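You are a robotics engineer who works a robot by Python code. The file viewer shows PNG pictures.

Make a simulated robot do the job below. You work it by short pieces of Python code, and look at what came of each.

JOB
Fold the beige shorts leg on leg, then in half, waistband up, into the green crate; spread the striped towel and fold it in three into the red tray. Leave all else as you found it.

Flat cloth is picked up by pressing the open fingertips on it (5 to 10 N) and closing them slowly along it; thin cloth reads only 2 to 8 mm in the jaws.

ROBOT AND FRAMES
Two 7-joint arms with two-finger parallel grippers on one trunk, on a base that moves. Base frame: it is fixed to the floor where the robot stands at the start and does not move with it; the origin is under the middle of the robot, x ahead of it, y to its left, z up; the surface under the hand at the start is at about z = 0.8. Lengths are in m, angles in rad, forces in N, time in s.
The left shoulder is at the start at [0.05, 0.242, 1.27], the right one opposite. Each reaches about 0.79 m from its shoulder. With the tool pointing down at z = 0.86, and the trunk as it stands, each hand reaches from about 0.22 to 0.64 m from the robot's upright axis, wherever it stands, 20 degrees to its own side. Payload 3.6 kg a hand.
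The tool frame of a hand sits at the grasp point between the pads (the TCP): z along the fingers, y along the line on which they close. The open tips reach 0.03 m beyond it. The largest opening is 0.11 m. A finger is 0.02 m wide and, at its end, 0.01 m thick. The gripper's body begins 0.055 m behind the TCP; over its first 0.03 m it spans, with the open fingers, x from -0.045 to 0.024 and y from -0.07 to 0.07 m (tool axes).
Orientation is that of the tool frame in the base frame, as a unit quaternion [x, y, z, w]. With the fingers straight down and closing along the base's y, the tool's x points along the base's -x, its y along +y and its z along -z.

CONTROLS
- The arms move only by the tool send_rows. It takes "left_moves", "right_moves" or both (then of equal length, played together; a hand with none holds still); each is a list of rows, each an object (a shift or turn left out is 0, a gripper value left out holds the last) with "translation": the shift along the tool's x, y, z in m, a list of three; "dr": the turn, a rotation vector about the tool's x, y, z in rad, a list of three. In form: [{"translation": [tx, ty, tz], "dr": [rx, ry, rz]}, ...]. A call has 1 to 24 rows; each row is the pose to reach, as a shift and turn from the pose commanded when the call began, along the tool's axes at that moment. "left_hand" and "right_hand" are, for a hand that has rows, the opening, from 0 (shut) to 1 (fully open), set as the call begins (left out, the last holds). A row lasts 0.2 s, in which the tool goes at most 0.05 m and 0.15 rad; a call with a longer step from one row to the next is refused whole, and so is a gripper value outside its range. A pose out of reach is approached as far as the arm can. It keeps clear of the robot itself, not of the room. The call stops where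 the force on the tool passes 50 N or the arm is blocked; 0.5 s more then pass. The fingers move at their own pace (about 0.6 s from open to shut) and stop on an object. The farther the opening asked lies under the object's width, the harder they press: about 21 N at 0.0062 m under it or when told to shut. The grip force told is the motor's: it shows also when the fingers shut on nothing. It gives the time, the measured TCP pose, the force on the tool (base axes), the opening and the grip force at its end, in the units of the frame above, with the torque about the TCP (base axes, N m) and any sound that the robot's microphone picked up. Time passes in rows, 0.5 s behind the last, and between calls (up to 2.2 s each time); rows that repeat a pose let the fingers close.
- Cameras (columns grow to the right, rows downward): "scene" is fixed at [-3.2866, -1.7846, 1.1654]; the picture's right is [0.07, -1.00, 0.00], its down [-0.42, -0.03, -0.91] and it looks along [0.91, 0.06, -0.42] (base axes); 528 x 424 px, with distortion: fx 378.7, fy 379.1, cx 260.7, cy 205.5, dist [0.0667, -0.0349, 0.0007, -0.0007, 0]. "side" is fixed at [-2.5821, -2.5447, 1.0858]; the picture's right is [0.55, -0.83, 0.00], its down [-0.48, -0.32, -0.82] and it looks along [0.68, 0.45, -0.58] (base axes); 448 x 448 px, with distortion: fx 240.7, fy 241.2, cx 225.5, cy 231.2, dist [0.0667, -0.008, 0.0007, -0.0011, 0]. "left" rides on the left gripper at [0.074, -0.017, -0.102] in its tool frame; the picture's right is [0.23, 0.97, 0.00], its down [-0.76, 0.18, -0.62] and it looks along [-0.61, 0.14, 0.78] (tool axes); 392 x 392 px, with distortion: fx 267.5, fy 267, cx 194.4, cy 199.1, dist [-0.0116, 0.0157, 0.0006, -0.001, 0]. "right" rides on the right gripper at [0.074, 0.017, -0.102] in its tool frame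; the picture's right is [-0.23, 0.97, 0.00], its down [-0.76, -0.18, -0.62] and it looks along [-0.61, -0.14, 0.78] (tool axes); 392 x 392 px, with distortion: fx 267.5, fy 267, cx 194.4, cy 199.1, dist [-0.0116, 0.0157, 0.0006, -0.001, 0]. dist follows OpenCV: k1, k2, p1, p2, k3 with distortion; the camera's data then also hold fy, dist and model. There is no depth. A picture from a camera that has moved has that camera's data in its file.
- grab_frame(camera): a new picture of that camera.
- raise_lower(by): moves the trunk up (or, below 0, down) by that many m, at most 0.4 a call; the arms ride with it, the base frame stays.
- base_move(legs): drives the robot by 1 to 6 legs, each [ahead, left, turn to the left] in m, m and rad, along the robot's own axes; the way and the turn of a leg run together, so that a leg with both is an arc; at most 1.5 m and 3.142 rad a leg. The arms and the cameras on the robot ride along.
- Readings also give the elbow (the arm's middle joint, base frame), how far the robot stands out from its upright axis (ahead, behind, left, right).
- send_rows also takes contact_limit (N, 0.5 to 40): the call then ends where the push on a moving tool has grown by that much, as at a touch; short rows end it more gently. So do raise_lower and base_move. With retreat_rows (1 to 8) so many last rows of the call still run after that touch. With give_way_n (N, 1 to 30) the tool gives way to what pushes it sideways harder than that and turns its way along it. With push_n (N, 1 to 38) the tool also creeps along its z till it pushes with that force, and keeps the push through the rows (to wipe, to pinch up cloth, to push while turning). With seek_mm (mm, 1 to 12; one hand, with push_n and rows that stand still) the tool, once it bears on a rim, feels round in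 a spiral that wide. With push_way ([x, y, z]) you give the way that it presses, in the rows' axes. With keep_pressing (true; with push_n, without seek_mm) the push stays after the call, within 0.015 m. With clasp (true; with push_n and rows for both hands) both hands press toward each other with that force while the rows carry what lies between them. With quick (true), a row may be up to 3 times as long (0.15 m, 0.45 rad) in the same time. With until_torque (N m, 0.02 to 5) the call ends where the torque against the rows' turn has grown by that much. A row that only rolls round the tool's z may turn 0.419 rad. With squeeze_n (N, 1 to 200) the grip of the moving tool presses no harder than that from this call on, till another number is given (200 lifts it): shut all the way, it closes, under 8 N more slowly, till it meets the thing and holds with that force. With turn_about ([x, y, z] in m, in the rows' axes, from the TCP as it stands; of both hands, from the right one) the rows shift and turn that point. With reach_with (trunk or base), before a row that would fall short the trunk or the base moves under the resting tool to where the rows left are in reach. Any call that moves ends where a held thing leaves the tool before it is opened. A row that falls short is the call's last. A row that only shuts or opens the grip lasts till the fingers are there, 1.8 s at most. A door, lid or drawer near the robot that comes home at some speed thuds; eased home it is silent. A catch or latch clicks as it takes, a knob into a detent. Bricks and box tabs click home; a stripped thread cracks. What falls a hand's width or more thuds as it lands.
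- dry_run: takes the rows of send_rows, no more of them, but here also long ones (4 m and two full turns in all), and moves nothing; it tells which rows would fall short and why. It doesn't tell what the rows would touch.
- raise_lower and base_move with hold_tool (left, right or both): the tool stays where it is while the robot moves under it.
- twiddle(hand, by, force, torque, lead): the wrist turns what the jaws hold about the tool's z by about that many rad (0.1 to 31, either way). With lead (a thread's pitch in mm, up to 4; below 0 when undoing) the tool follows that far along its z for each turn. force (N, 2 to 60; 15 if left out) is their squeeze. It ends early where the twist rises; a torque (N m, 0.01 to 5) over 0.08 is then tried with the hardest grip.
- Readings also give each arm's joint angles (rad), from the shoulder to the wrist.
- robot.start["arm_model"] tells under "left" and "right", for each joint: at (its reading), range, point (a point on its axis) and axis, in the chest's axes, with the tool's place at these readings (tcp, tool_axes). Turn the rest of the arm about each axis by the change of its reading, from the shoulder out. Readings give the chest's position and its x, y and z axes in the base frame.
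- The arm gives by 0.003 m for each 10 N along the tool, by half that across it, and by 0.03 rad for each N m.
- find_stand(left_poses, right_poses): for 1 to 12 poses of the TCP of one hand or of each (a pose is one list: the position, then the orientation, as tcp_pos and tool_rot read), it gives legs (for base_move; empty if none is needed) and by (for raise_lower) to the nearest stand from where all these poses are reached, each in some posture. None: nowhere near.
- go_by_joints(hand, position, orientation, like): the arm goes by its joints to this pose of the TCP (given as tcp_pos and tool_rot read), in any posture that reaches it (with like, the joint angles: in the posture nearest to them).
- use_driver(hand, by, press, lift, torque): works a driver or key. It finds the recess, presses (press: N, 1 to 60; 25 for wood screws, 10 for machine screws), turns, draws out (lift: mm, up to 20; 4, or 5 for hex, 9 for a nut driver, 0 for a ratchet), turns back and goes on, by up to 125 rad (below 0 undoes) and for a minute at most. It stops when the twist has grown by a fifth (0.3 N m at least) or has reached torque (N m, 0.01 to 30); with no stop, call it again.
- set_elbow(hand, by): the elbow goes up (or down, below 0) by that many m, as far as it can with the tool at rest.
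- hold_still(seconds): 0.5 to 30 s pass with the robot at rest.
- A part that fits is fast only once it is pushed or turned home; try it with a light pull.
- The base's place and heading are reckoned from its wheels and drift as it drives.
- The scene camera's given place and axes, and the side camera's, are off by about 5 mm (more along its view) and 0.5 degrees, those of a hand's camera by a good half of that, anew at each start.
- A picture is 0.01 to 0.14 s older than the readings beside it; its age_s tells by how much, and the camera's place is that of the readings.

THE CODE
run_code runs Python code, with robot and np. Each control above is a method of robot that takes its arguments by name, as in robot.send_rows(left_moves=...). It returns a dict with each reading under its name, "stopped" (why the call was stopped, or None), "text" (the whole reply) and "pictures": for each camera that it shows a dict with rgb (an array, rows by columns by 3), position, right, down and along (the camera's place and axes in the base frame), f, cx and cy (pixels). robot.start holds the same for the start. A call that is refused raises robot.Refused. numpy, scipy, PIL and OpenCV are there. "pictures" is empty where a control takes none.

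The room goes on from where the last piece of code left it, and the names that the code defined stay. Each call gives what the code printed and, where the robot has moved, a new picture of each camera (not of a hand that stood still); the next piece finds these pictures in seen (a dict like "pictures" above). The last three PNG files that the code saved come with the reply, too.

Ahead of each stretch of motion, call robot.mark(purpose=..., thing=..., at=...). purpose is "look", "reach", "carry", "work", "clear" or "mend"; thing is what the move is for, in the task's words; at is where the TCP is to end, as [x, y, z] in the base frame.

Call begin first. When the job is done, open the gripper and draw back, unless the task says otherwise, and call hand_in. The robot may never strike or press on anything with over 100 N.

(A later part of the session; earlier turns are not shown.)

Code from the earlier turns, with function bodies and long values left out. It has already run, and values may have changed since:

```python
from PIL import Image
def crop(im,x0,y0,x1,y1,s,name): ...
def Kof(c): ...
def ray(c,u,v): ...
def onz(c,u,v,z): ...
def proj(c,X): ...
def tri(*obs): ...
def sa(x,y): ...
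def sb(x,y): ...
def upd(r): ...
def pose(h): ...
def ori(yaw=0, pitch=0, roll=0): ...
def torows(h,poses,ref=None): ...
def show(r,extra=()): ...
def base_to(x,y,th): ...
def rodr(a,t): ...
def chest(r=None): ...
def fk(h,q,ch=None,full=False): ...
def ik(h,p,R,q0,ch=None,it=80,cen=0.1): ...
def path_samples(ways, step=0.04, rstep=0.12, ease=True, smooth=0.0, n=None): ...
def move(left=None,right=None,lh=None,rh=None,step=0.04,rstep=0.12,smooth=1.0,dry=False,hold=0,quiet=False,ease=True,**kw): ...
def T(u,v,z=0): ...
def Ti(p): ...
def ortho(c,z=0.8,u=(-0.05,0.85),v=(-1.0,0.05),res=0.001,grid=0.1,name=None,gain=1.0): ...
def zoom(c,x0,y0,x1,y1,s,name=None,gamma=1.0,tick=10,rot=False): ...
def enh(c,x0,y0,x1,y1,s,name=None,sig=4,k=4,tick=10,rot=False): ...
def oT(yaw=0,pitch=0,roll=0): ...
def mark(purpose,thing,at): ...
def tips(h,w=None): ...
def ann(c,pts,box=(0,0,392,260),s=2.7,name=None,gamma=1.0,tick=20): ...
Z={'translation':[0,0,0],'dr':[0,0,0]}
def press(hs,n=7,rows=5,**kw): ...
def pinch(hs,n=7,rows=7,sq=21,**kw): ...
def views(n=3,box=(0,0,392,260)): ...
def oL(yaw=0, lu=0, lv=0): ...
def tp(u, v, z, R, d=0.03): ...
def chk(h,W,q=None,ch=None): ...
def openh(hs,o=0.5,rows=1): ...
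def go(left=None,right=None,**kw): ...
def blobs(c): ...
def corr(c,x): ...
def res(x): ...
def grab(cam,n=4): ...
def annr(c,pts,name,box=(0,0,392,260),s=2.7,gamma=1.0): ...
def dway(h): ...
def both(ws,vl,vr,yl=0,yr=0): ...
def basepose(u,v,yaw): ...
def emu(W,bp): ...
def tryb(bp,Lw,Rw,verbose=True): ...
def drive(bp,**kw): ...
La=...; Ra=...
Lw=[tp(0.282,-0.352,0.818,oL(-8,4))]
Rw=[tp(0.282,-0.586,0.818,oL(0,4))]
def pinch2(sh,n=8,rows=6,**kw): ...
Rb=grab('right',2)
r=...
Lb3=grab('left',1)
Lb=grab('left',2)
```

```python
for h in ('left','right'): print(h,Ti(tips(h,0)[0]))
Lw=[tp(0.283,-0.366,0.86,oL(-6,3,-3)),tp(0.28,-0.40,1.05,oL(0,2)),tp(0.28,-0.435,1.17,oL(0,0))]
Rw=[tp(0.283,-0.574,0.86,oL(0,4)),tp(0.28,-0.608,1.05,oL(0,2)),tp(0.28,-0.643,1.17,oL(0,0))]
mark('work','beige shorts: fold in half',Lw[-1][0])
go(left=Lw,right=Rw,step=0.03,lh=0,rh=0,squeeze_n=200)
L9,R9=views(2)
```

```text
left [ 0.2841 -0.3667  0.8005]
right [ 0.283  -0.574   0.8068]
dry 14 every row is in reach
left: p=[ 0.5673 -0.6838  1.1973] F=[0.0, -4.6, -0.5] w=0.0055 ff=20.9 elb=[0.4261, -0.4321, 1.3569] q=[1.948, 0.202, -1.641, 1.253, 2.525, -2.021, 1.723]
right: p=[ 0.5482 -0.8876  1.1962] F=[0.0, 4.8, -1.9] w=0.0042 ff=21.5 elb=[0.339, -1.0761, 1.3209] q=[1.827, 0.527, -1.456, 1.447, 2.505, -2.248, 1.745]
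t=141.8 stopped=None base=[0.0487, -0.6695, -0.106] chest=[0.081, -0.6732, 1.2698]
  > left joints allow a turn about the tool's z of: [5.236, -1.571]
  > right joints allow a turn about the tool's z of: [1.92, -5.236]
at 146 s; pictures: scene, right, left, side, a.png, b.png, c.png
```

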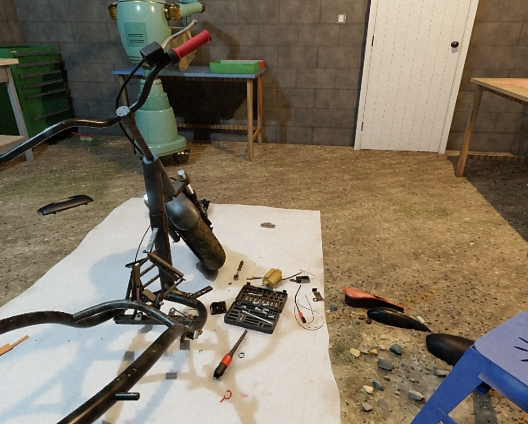

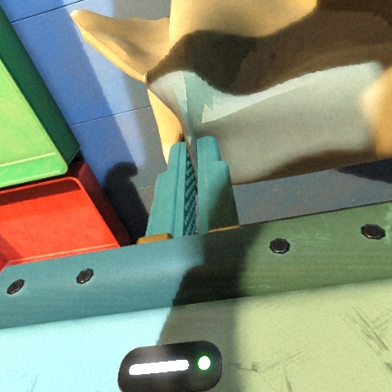

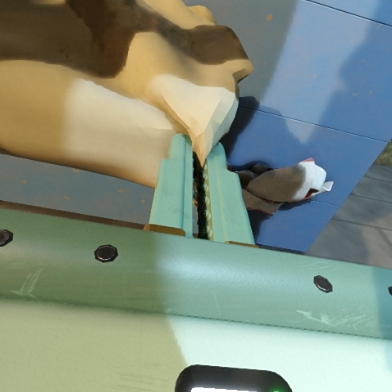

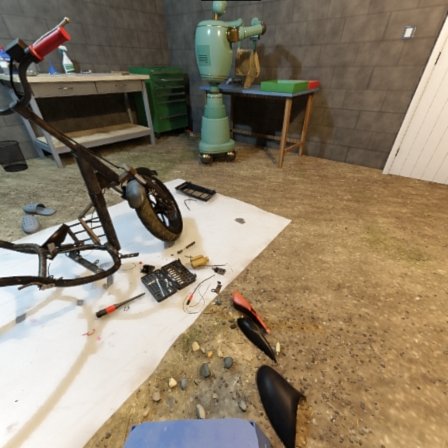

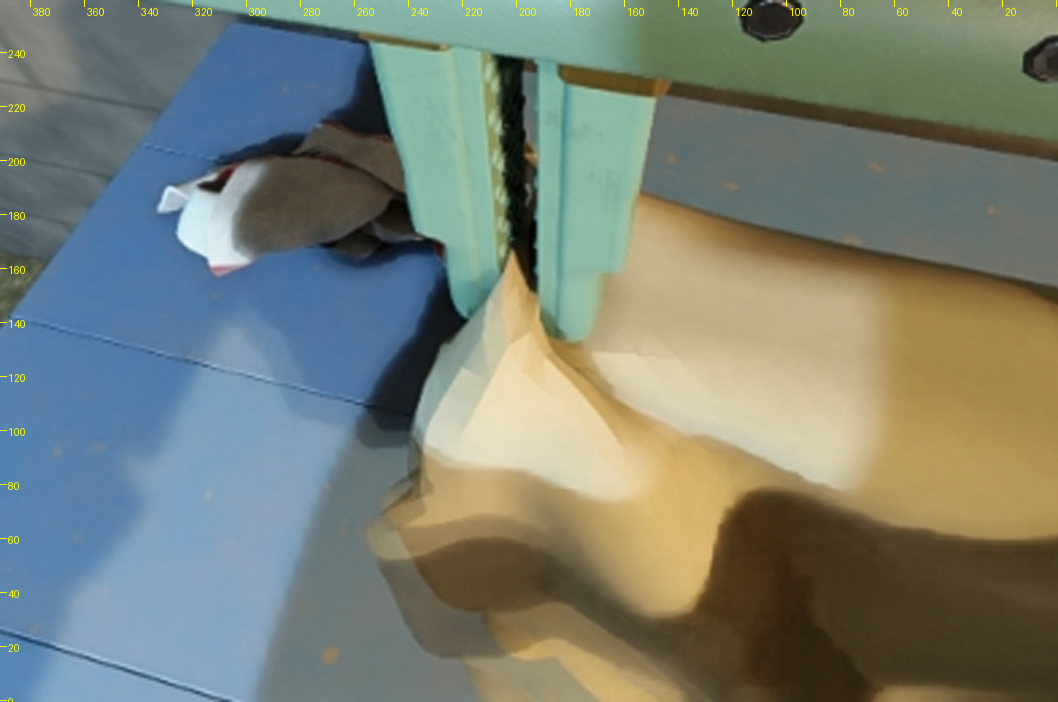

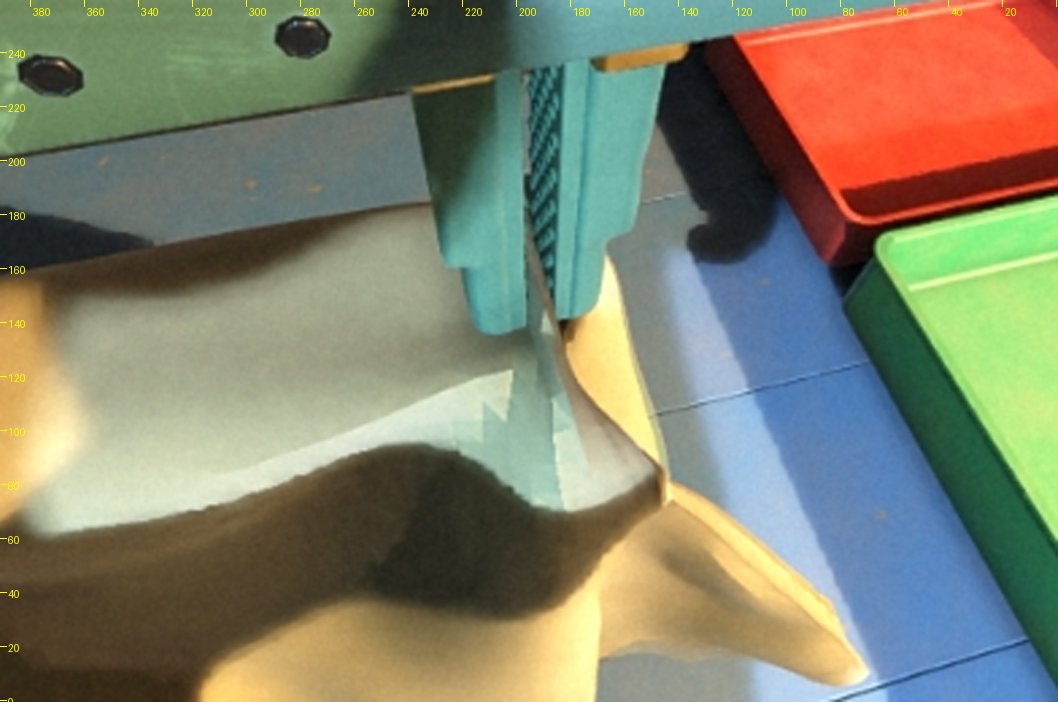

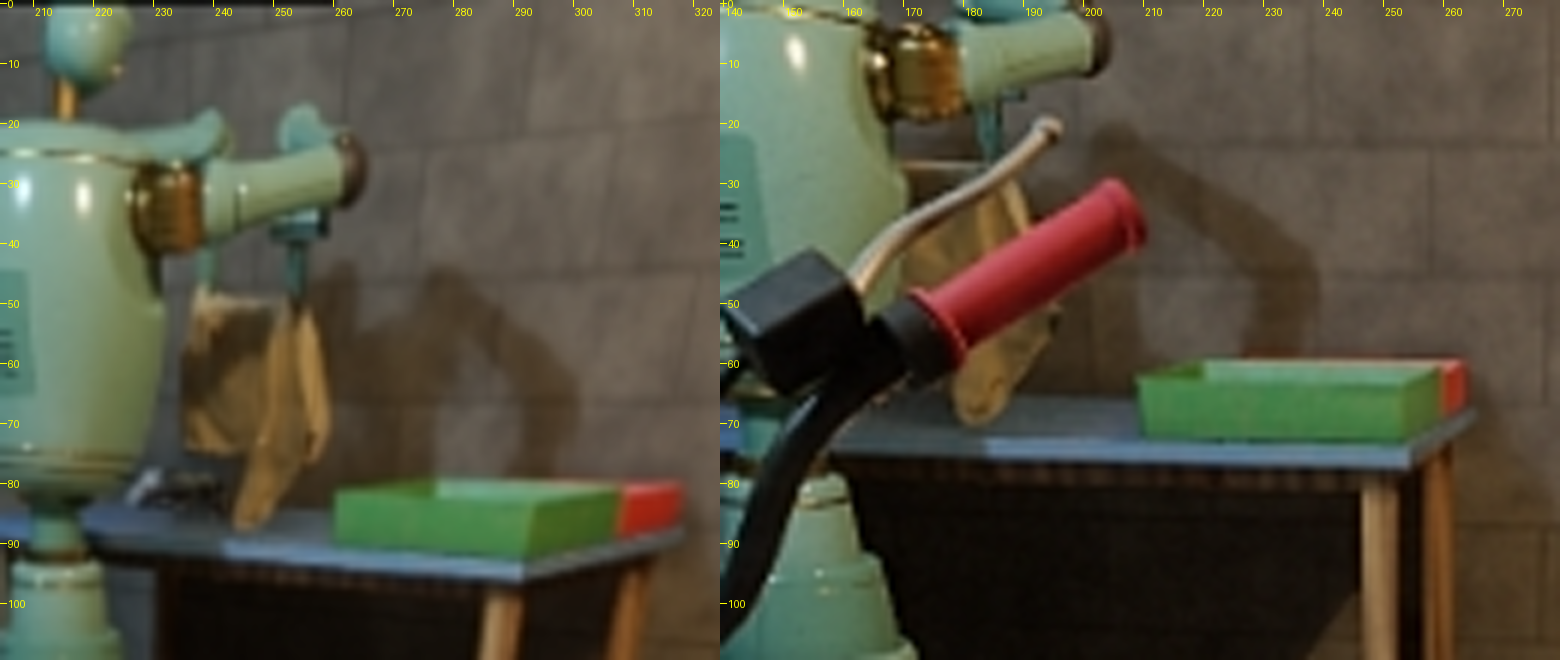

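```python
def pair(ws,sep,yl=0,yr=0):
    return [tp(u,v+sep/2,z,oL(yl,l)) for u,v,z,l in ws],[tp(u,v-sep/2,z,oL(yr,l)) for u,v,z,l in ws]
Lw,Rw=pair([(0.39,-0.64,1.17,12),(0.36,-0.62,1.08,12),(0.26,-0.55,0.95,12),(0.15,-0.49,0.835,15)],0.198)
mark('mend','beige shorts: lay down, waistband on top',Lw[-1][0])
go(left=Lw,right=Rw,step=0.035)
Lw=[tp(0.135,-0.39,0.91,oL(0,10)),(T(0.15,-0.40,1.18),oL(-15,0))]
Rw=[tp(0.135,-0.595,0.91,oL(0,10)),(T(0.14,-0.68,1.18),oL(12,0))]
openh(['left','right'],0.4)
go(left=Lw,right=Rw,lh=1.0,rh=1.0)
La=grab('left',6);Ra=grab('right',6)
ortho(La,name='a.png',u=(-0.05,0.6),v=(-0.95,-0.2),res=0.0007,z=0.812,grid=0.05);ortho(Ra,name='b.png',u=(-0.05,0.6),v=(-0.95,-0.2),res=0.0007,z=0.812,grid=0.05)
```

```text
dry 18 left hand would fall short: row 5 (row 5: joint 2 at its end (1 is at the shoulder); short by 0.016 m and 0.017 rad; another posture of the arm reaches the last pose; with reach_with the robot looks for a place from which the rows are in reach)
Traceback (most recent call last):
  File "code52", line 6, in <module>
    go(left=Lw,right=Rw,step=0.035)
    ~~^^^^^^^^^^^^^^^^^^^^^^^^^^^^^
  File "code23", line 5, in go
    if 'every row is in reach' not in r['text']: raise Exception('not in reach')
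                                                 ^^^^^^^^^^^^^^^^^^^^^^^^^^^^^^^
Exception: not in reach
at 146 s; pictures: scene, side
```

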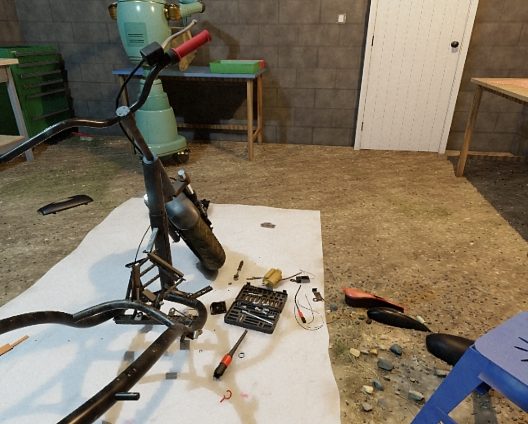

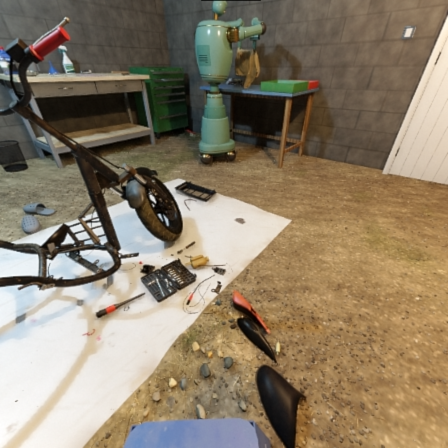

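```python
mark('mend','beige shorts: lay down, waistband on top',Lw[-1][0])
drive(basepose(-0.20,-0.58,0))
for h in ('left','right'): print(h,Ti(tips(h,0)[0]))
Lw,Rw=pair([(0.38,-0.645,1.16,10),(0.35,-0.625,1.08,12),(0.26,-0.56,0.95,12),(0.15,-0.50,0.835,15)],0.198)
go(left=Lw,right=Rw,step=0.035)
Lw=[tp(0.14,-0.40,0.91,oL(0,10)),(T(0.15,-0.41,1.18),oL(-15,0))]
Rw=[tp(0.14,-0.605,0.91,oL(0,10)),(T(0.14,-0.69,1.18),oL(12,0))]
r=move(left=Lw,right=Rw,dry=True)
if 'every row' in r['text']:
    mark('clear','beige shorts',Lw[-1][0])
    openh(['left','right'],0.4)
    move(left=Lw,right=Rw,lh=1.0,rh=1.0)
    La=grab('left',6);Ra=grab('right',6)
    ortho(La,name='a.png',u=(-0.05,0.6),v=(-0.95,-0.2),res=0.0007,z=0.812,grid=0.05);ortho(Ra,name='b.png',u=(-0.05,0.6),v=(-0.95,-0.2),res=0.0007,z=0.812,grid=0.05)
```

```text
left: p=[ 0.5947 -0.7897  1.1968] F=[-0.1, -4.2, -0.4] w=0.0055 ff=20.7 elb=[0.4519, -0.539, 1.3569] q=[1.948, 0.202, -1.641, 1.253, 2.524, -2.021, 1.724]
right: p=[ 0.5771 -0.9933  1.1964] F=[0.4, 4.4, -1.8] w=0.0042 ff=20.7 elb=[0.3681, -1.183, 1.3211] q=[1.827, 0.529, -1.454, 1.447, 2.505, -2.248, 1.742]
t=147.8 stopped=None base=[0.0747, -0.7753, -0.1] chest=[0.1086, -0.7815, 1.2694]
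base in table [-0.2011 -0.5761] -0.029577951308232524
left [ 0.3177 -0.5389  1.1668]
right [ 0.3204 -0.7432  1.1664]
dry 15 every row is in reach
left: p=[ 0.4336 -0.636   0.8642] F=[0.6, -0.5, 0.3] w=0.0052 ff=20.8 elb=[0.3879, -0.3661, 1.163] q=[1.255, 0.778, -1.965, 2.173, 1.058, -1.463, 2.091]
right: p=[ 0.414  -0.832   0.8647] F=[0.8, 0.0, 0.1] w=0.0039 ff=20.8 elb=[0.347, -1.113, 1.0919] q=[1.058, 0.3, -1.721, 1.916, 1.236, -1.831, 2.29]
t=151.7 stopped=None base=[0.0747, -0.7751, -0.1] chest=[0.1083, -0.7817, 1.2689]
  > left joints allow a turn about the tool's z of: [5.411, -1.047]
  > right joints allow a turn about the tool's z of: [1.396, -5.585]
dry 10 every row is in reach
left: p=[ 0.4411 -0.6438  1.1806] F=[0.0, 0.1, 0.2] w=0.11 ff=0.1 elb=[0.386, -0.359, 1.3632] q=[2.082, 0.813, -1.679, 2.208, 2.538, -1.894, 1.723]
right: p=[ 0.4024 -0.923   1.1794] F=[0.1, -0.2, -0.5] w=0.1097 ff=0.2 elb=[0.3548, -1.2038, 1.3211] q=[1.833, 0.607, -1.395, 2.178, 2.581, -2.122, 2.124]
t=155.2 stopped=None base=[0.0747, -0.7751, -0.1] chest=[0.1084, -0.7817, 1.2693]
  > left joints allow a turn about the tool's z of: [5.236, -1.92]
  > right joints allow a turn about the tool's z of: [1.92, -5.585]
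at 155 s; pictures: scene, right, left, side, a.png, b.png
```

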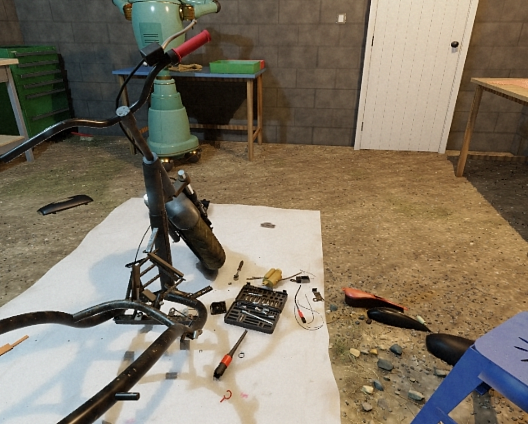

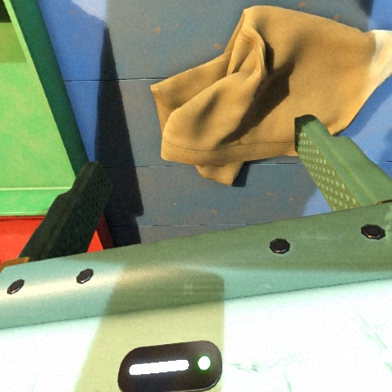

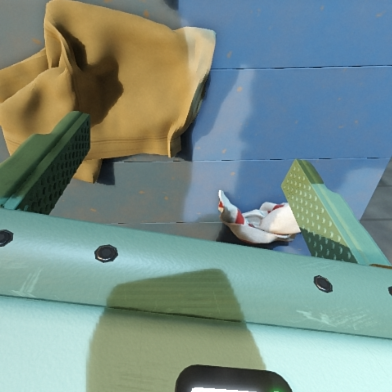

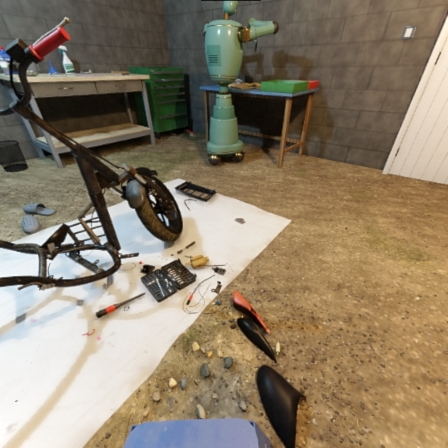

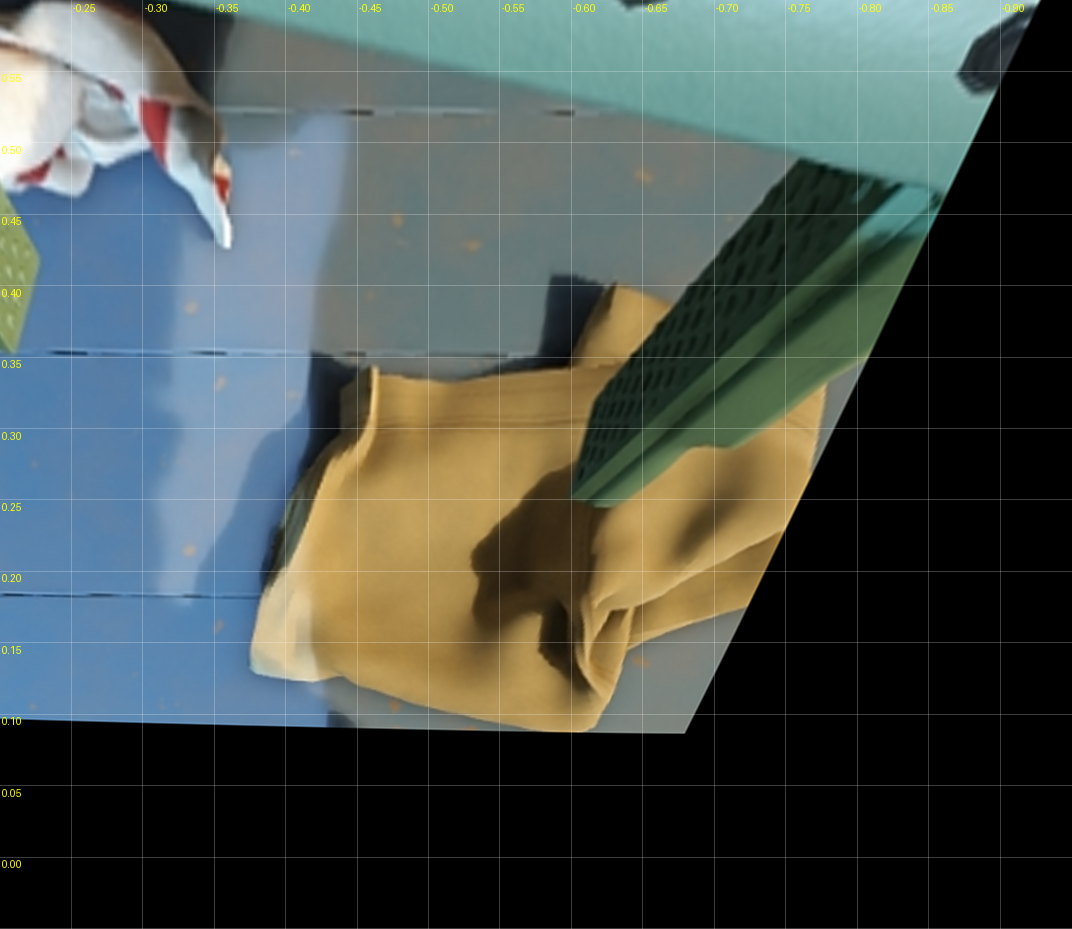

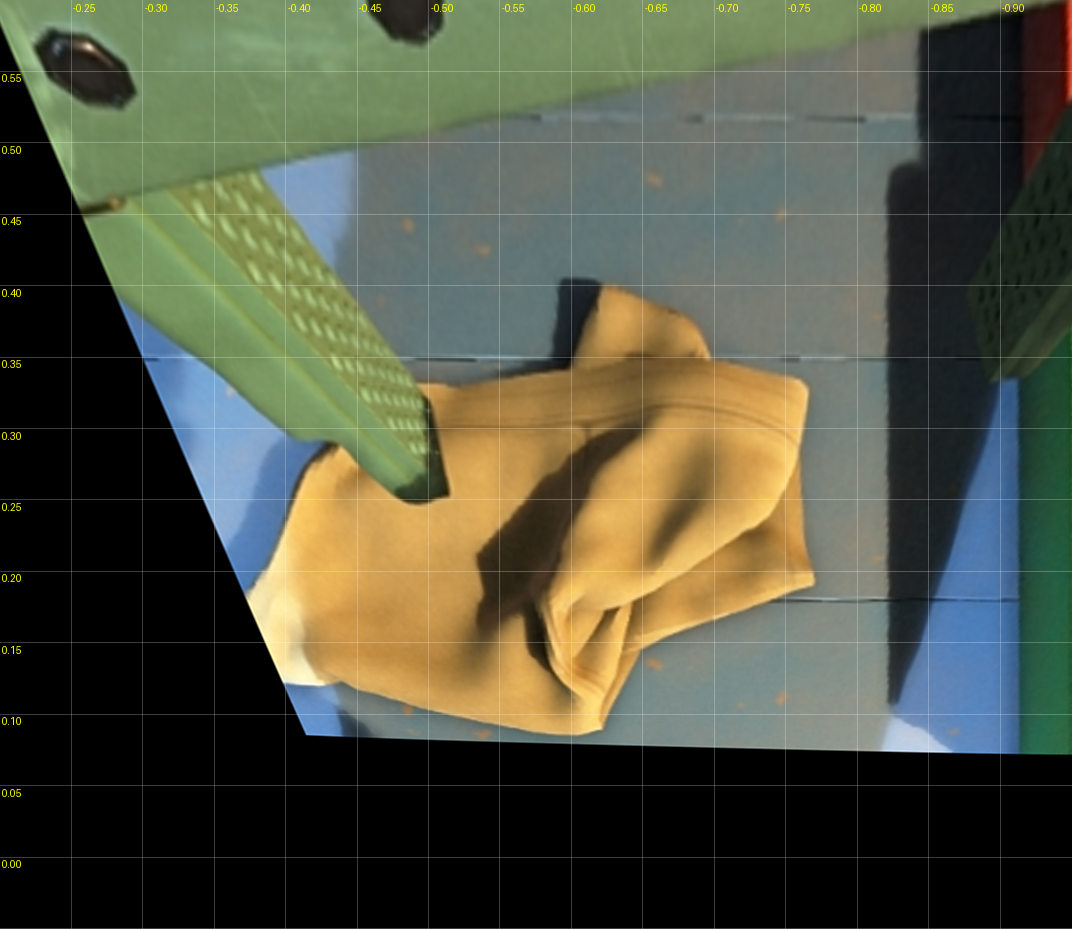

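```python
Lw=[tp(0.25,-0.445,1.0,oL(-6,4)),tp(0.305,-0.46,0.895,oL(0,8))]
Rw=[tp(0.25,-0.735,1.0,oL(5,4)),tp(0.305,-0.755,0.895,oL(0,8))]
mark('reach','beige shorts, waistband ends',Lw[-1][0])
go(left=Lw,right=Rw,lh=0.55,rh=0.55)
Lb=grab('left',4);Rb=grab('right',4);annr(Lb,[],'a.png',gamma=0.8);annr(Rb,[],'b.png')
a=zoom(La,150,110,210,175,8,rot=True,gamma=0.8);b=zoom(Ra,140,120,210,185,8,rot=True)
w=Image.new('RGB',(a.width+b.width,a.height));w.paste(a,(0,0));w.paste(b,(a.width,0));w.save('c.png')
```

```text
dry 9 every row is in reach
left: p=[ 0.5852 -0.7084  0.9244] F=[0.1, 0.3, 0.5] w=0.0608 ff=0.0 elb=[0.4448, -0.455, 1.2021] q=[1.44, 0.471, -1.772, 1.574, 1.651, -1.456, 1.614]
right: p=[ 0.556  -1.003   0.9246] F=[-0.3, 0.1, 0.1] w=0.0606 ff=0.0 elb=[0.322, -1.2021, 1.1311] q=[1.093, 0.607, -1.274, 1.632, 1.555, -1.777, 1.517]
t=157.5 stopped=None base=[0.0747, -0.7751, -0.1] chest=[0.1081, -0.7816, 1.2702]
  > left joints allow a turn about the tool's z of: [4.538, -1.396]
  > right joints allow a turn about the tool's z of: [1.396, -4.538]
at 157 s; pictures: scene, right, left, side, a.png, b.png, c.png
```

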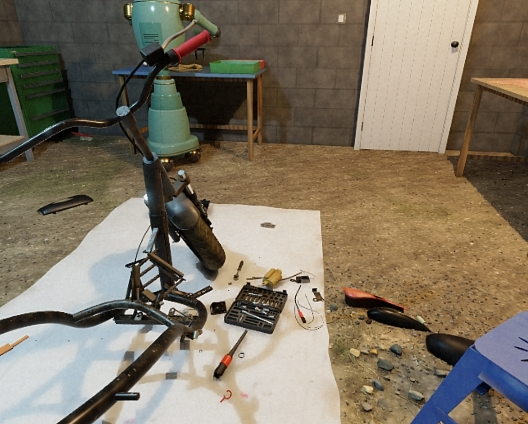

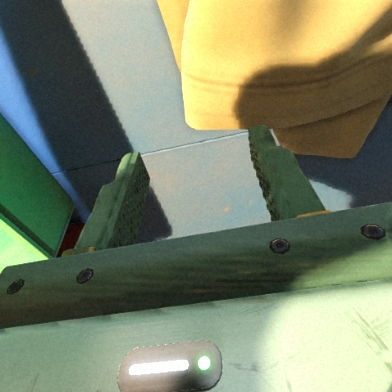

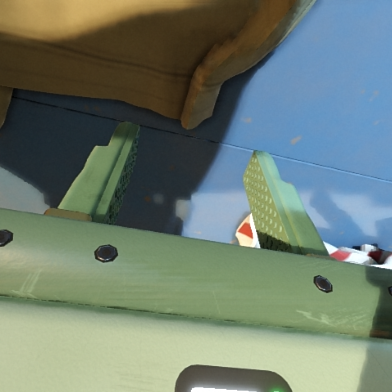

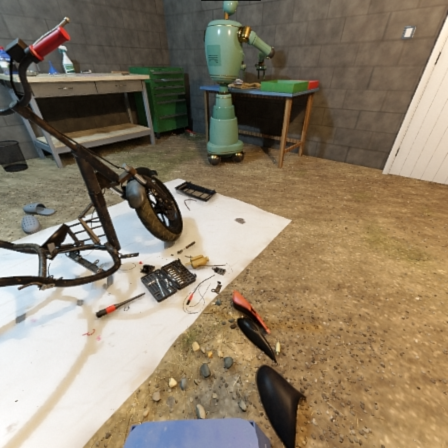

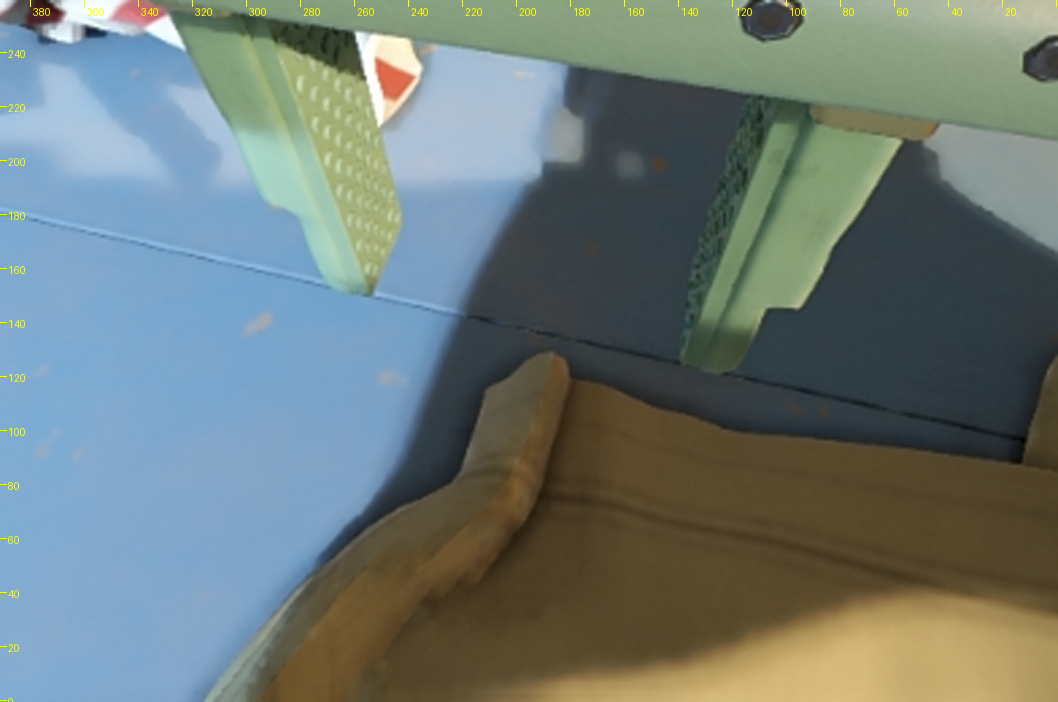

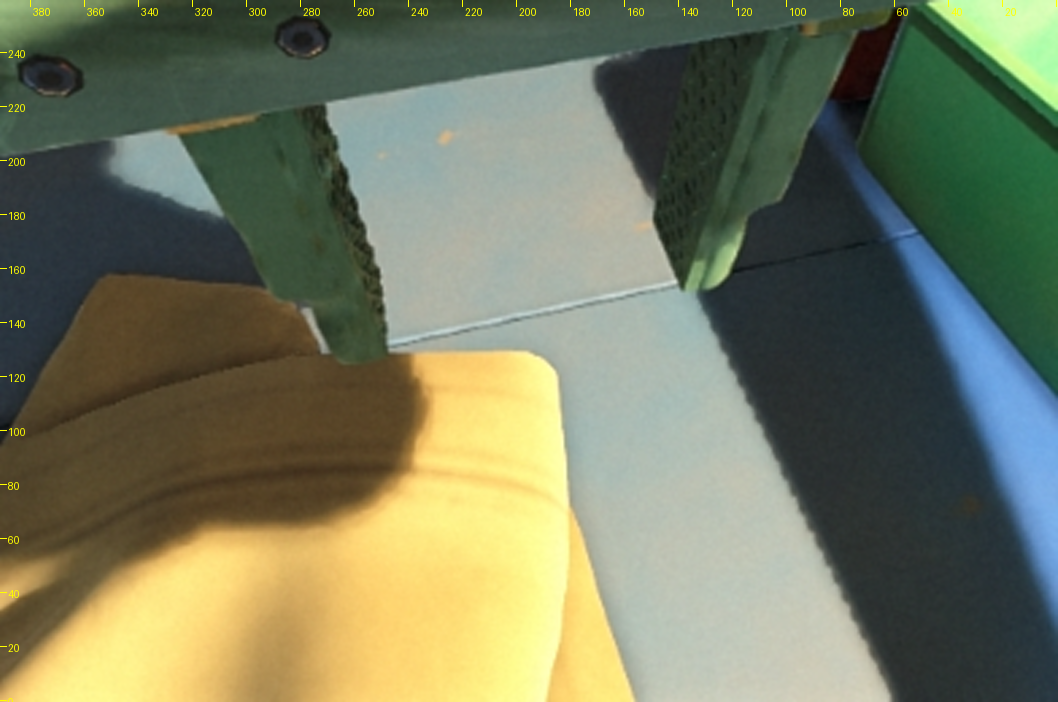

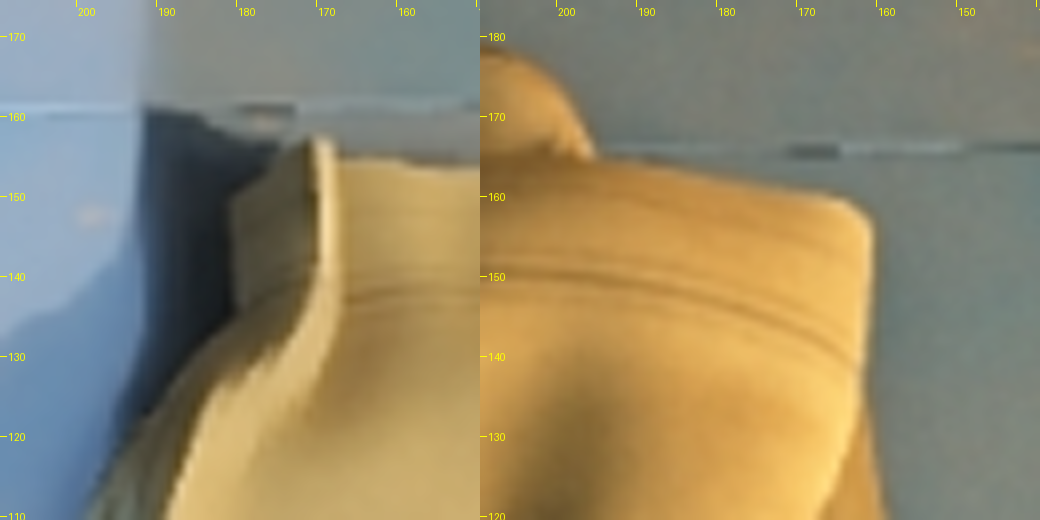

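```python
for k,(c1,a,c2,b) in {'L tip':(La,(169.5,157.5),Lb,(187,129)),'L outer':(La,(181,149),Lb,(211,115)),'L low':(La,(180,134.5),Lb,(220,82)),'L top low':(La,(169,139),Lb,(198,82)),'R corner':(Ra,(162,158.5),Rb,(188,127)),'R low':(Ra,(162,138),Rb,(181,71)),'leg tip':(Ra,(231,185),Rb,(351,158))}.items():
    X,e=tri((c1,*a),(c2,*b));print(k,Ti(X),e)
for uv in [(180,70),(157,0),(274,130),(283,148)]: print(uv,Ti(onz(Rb,*uv,0.806)))
```

```text
L tip [ 0.3299 -0.4583  0.8356] [0.0013, 0.0013]
L outer [ 0.3298 -0.438   0.8039] [0.0006, 0.0006]
L low [ 0.3014 -0.4384  0.8001] [0.0001, 0.0001]
L top low [ 0.2956 -0.4576  0.828 ] [0.0011, 0.0011]
R corner [ 0.3665 -0.7731  0.7544] [0.0015, 0.0015]
R low [ 0.2883 -0.7594  0.8107] [0.0005, 0.0005]
leg tip [ 0.3994 -0.6225  0.8178] [0.0022, 0.0022]
(180, 70) [ 0.2889 -0.7608  0.806 ]
(157, 0) [ 0.2436 -0.7635  0.806 ]
(274, 130) [ 0.3604 -0.6918  0.806 ]
(283, 148) [ 0.3829 -0.6837  0.806 ]
at 157 s; pictures: none, as the robot has not moved
```

```python
Lw=[tp(0.315,-0.452,0.812,oL(0,8))];Rw=[tp(0.317,-0.757,0.813,oL(0,8))]
go(left=Lw,right=Rw,step=0.025,quiet=True)
r=press(['right'],rows=4,n=6)
if r['right_ft_force'][2]<4: r=press(['right'],rows=3,n=6)
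pinch(['right'],n=6,rows=4)
r=upd(robot.send_rows(left_moves=[Z]*2,left_hand=0,squeeze_n=21));show(r)
Lb=grab('left',2);Rb=grab('right',2);annr(Lb,[],'a.png',gamma=0.8);annr(Rb,[],'b.png')
```

```text
dry 5 every row is in reach
left: p=[ 0.5966 -0.7024  0.8412] F=[0.1, 0.0, 0.4] w=0.0608 ff=0.2 elb=[0.434, -0.4749, 1.1509] q=[1.269, 0.401, -1.766, 1.339, 1.506, -1.288, 1.449]
right: p=[ 0.5692 -1.005   0.8423] F=[-0.6, -0.2, 3.9] w=0.0603 ff=0.1 elb=[0.3168, -1.174, 1.0948] q=[0.972, 0.51, -1.276, 1.382, 1.36, -1.55, 1.311]
t=160.1 stopped=None base=[0.0747, -0.7751, -0.1] chest=[0.1078, -0.7815, 1.2702]
  > right joints allow a turn about the tool's z of: [1.745, -4.363]
left: p=[ 0.5965 -0.7025  0.8412] F=[0.1, -0.1, 0.5] w=0.0608 ff=0.0 elb=[0.434, -0.4749, 1.1509] q=[1.269, 0.401, -1.766, 1.339, 1.506, -1.288, 1.449]
right: p=[ 0.5693 -1.0053  0.8417] F=[-0.6, -0.3, 4.7] w=0.0603 ff=0.1 elb=[0.3169, -1.173, 1.0949] q=[0.972, 0.508, -1.276, 1.379, 1.358, -1.546, 1.307]
t=160.9 stopped=None base=[0.0747, -0.7751, -0.1] chest=[0.1077, -0.7815, 1.2702]
  > right joints allow a turn about the tool's z of: [1.745, -4.363]
left: p=[ 0.5964 -0.7025  0.8412] F=[0.0, -0.3, 0.4] w=0.0608 ff=0.3 elb=[0.434, -0.4749, 1.1509] q=[1.269, 0.401, -1.766, 1.339, 1.506, -1.288, 1.449]
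right: p=[ 0.57   -1.0059  0.8405] F=[-0.6, -0.2, 5.8] w=0.0052 ff=21.0 elb=[0.3179, -1.1731, 1.095] q=[0.972, 0.506, -1.278, 1.374, 1.353, -1.548, 1.306]
t=162.5 stopped=None base=[0.0747, -0.7751, -0.1] chest=[0.1076, -0.7814, 1.2702]
  > right joints allow a turn about the tool's z of: [1.745, -4.363]
left: p=[ 0.5966 -0.7024  0.8415] F=[0.1, 0.3, 0.6] w=0.0021 ff=20.9 elb=[0.434, -0.4749, 1.1509] q=[1.269, 0.401, -1.766, 1.339, 1.508, -1.288, 1.447]
right: p=[ 0.57   -1.0059  0.8405] F=[-0.8, -0.5, 5.6] w=0.0052 ff=21.3 elb=[0.3179, -1.1731, 1.095] q=[0.972, 0.506, -1.278, 1.374, 1.353, -1.548, 1.306]
t=163.5 stopped=None base=[0.0747, -0.7751, -0.1] chest=[0.1076, -0.7813, 1.2702]
  > left joints allow a turn about the tool's z of: [4.363, -1.571]
at 164 s; pictures: scene, right, left, side, a.png, b.png
```

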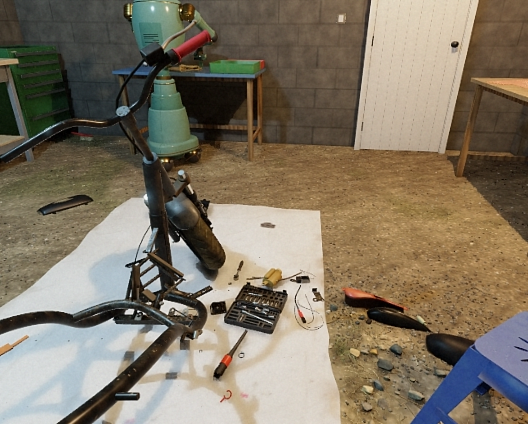

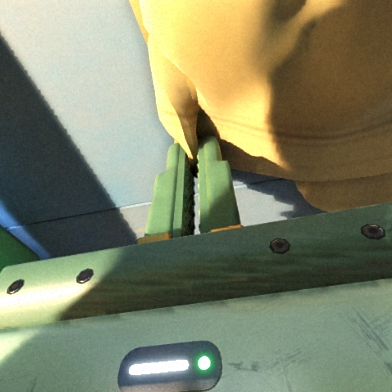

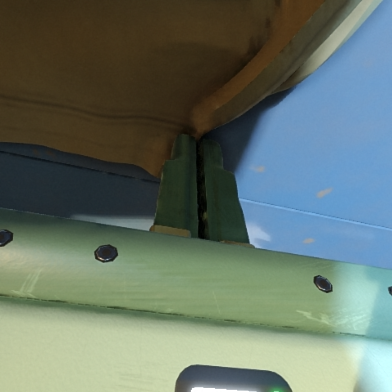

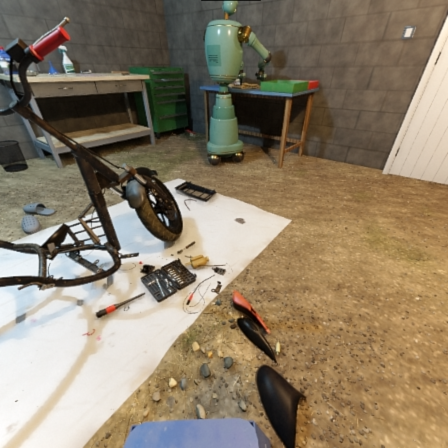

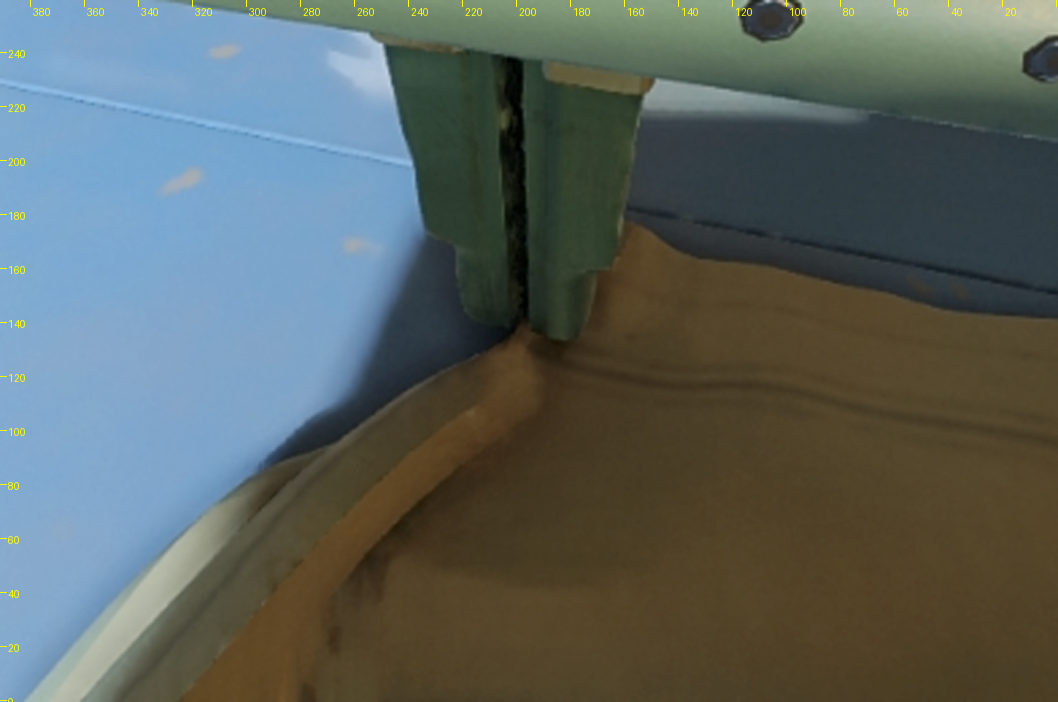

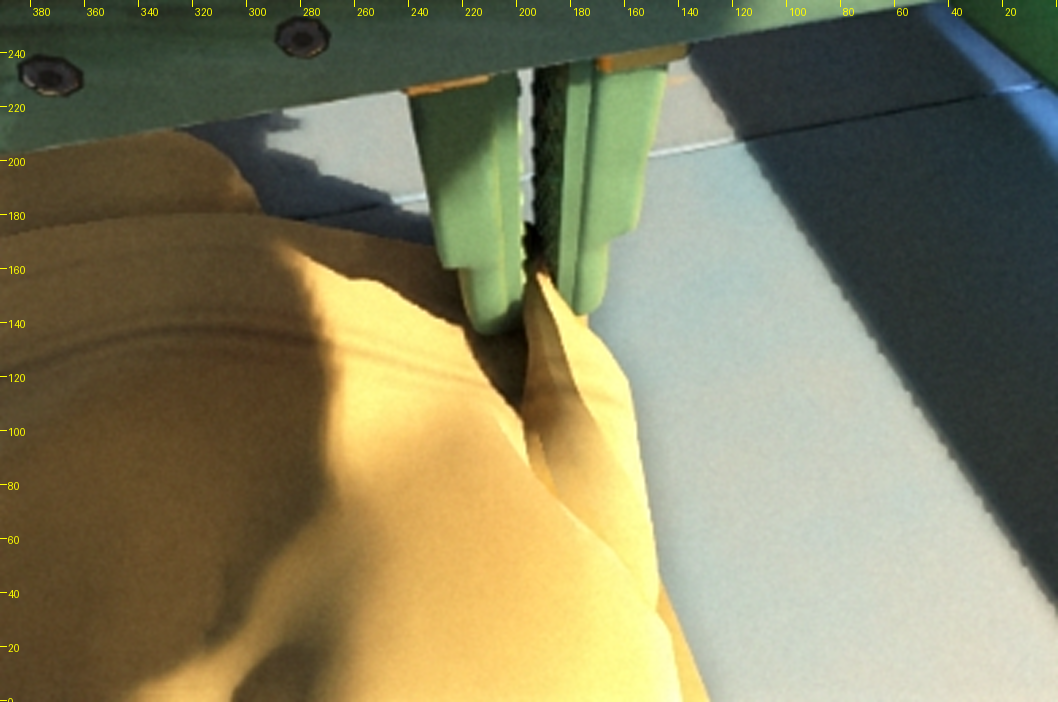

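```python
Lw=[tp(0.315,-0.452,0.865,oL(0,10))];Rw=[tp(0.315,-0.752,0.865,oL(0,10))]
mark('work','beige shorts: hang by the waistband',Lw[-1][0])
go(left=Lw,right=Rw,step=0.025,lh=0,rh=0,squeeze_n=200)
Lb=grab('left',2);Rb=grab('right',2);annr(Lb,[],'a.png',gamma=0.8);annr(Rb,[],'b.png')
```

```text
dry 4 every row is in reach
left: p=[ 0.5959 -0.7034  0.895 ] F=[-0.4, -0.1, -0.1] w=0.0021 ff=21.2 elb=[0.4389, -0.4571, 1.1802] q=[1.365, 0.464, -1.752, 1.506, 1.548, -1.389, 1.557]
right: p=[ 0.5658 -1.001   0.892 ] F=[-0.3, 0.1, -0.6] w=0.0049 ff=20.7 elb=[0.319, -1.1899, 1.1131] q=[1.028, 0.567, -1.265, 1.55, 1.428, -1.679, 1.449]
t=164.8 stopped=None base=[0.0747, -0.7751, -0.1] chest=[0.1082, -0.7816, 1.2701]
  > left joints allow a turn about the tool's z of: [4.538, -1.396]
  > right joints allow a turn about the tool's z of: [1.571, -4.363]
at 165 s; pictures: scene, right, left, side, a.png, b.png
```

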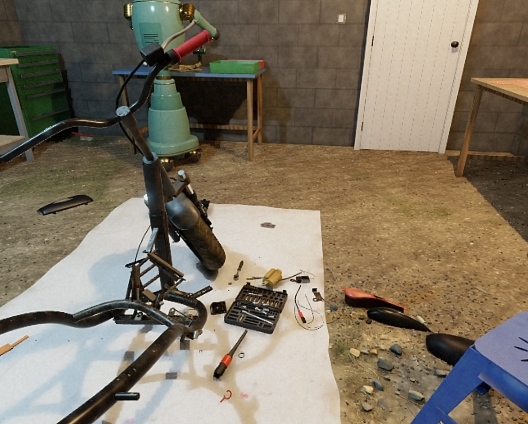

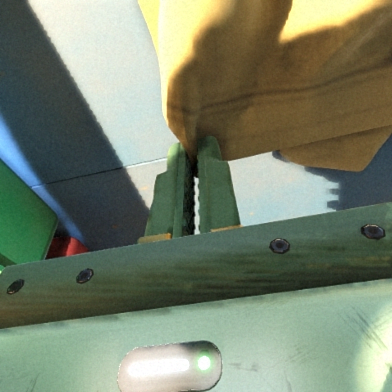

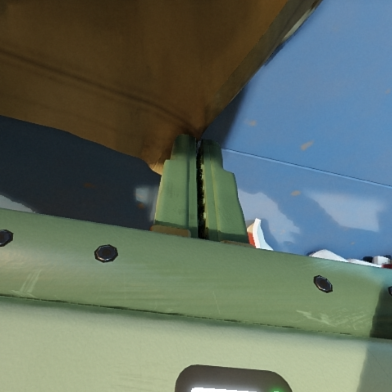

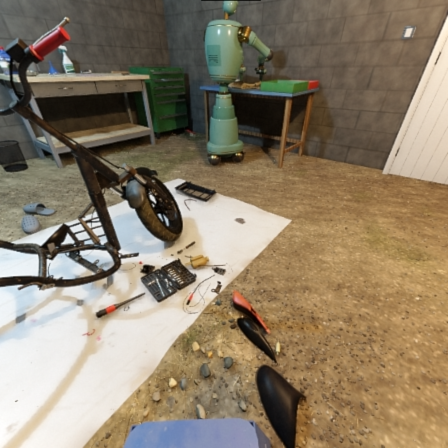

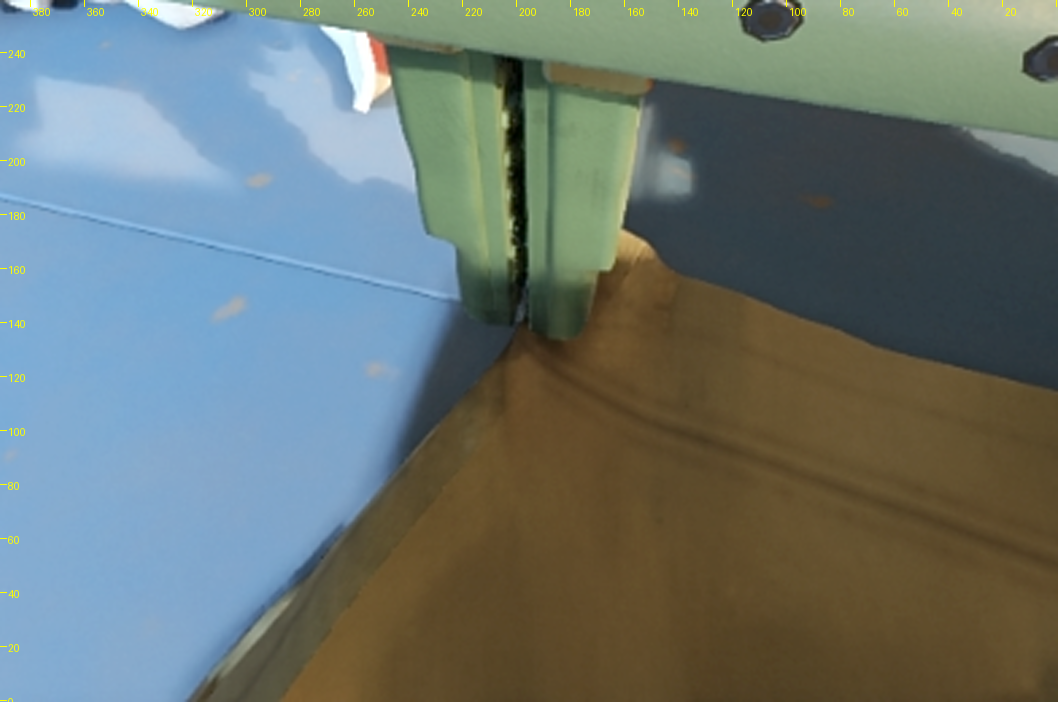

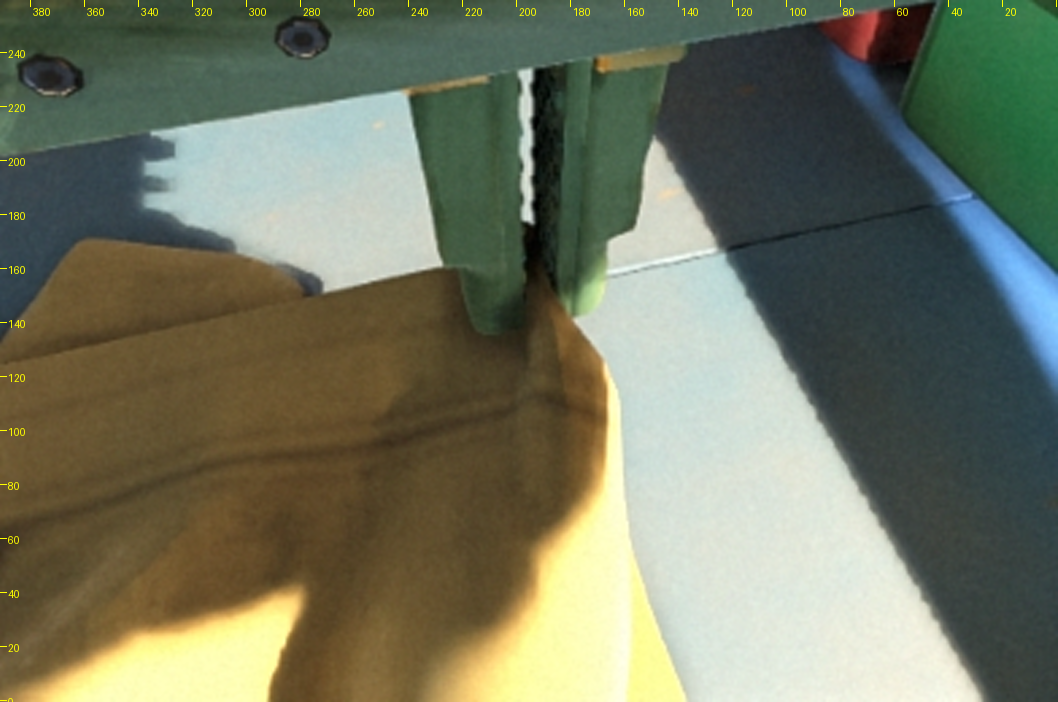

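```python
Lw,Rw=pair([(0.27,-0.595,1.08,14),(0.20,-0.585,1.30,18)],0.303)
go(left=Lw,right=Rw,step=0.035,hold=2)
L9,R9=views(2)
```

```text
dry 14 every row is in reach
left: p=[ 0.4783 -0.6738  1.3285] F=[0.1, -0.4, -1.1] w=0.0021 ff=21.0 elb=[0.357, -0.392, 1.451] q=[2.431, 0.667, -1.646, 1.965, 2.646, -1.998, 1.958]
right: p=[ 0.4458 -0.9735  1.3278] F=[0.2, 0.2, -1.6] w=0.0049 ff=20.7 elb=[0.304, -1.2241, 1.4021] q=[2.178, 0.702, -1.335, 1.997, 2.724, -2.316, 2.201]
t=168.4 stopped=None base=[0.0747, -0.7751, -0.1] chest=[0.1083, -0.7816, 1.2692]
  > left joints allow a turn about the tool's z of: [5.411, -1.571]
  > right joints allow a turn about the tool's z of: [1.571, -5.411]
at 172 s; pictures: scene, right, left, side, a.png, b.png, c.png
```

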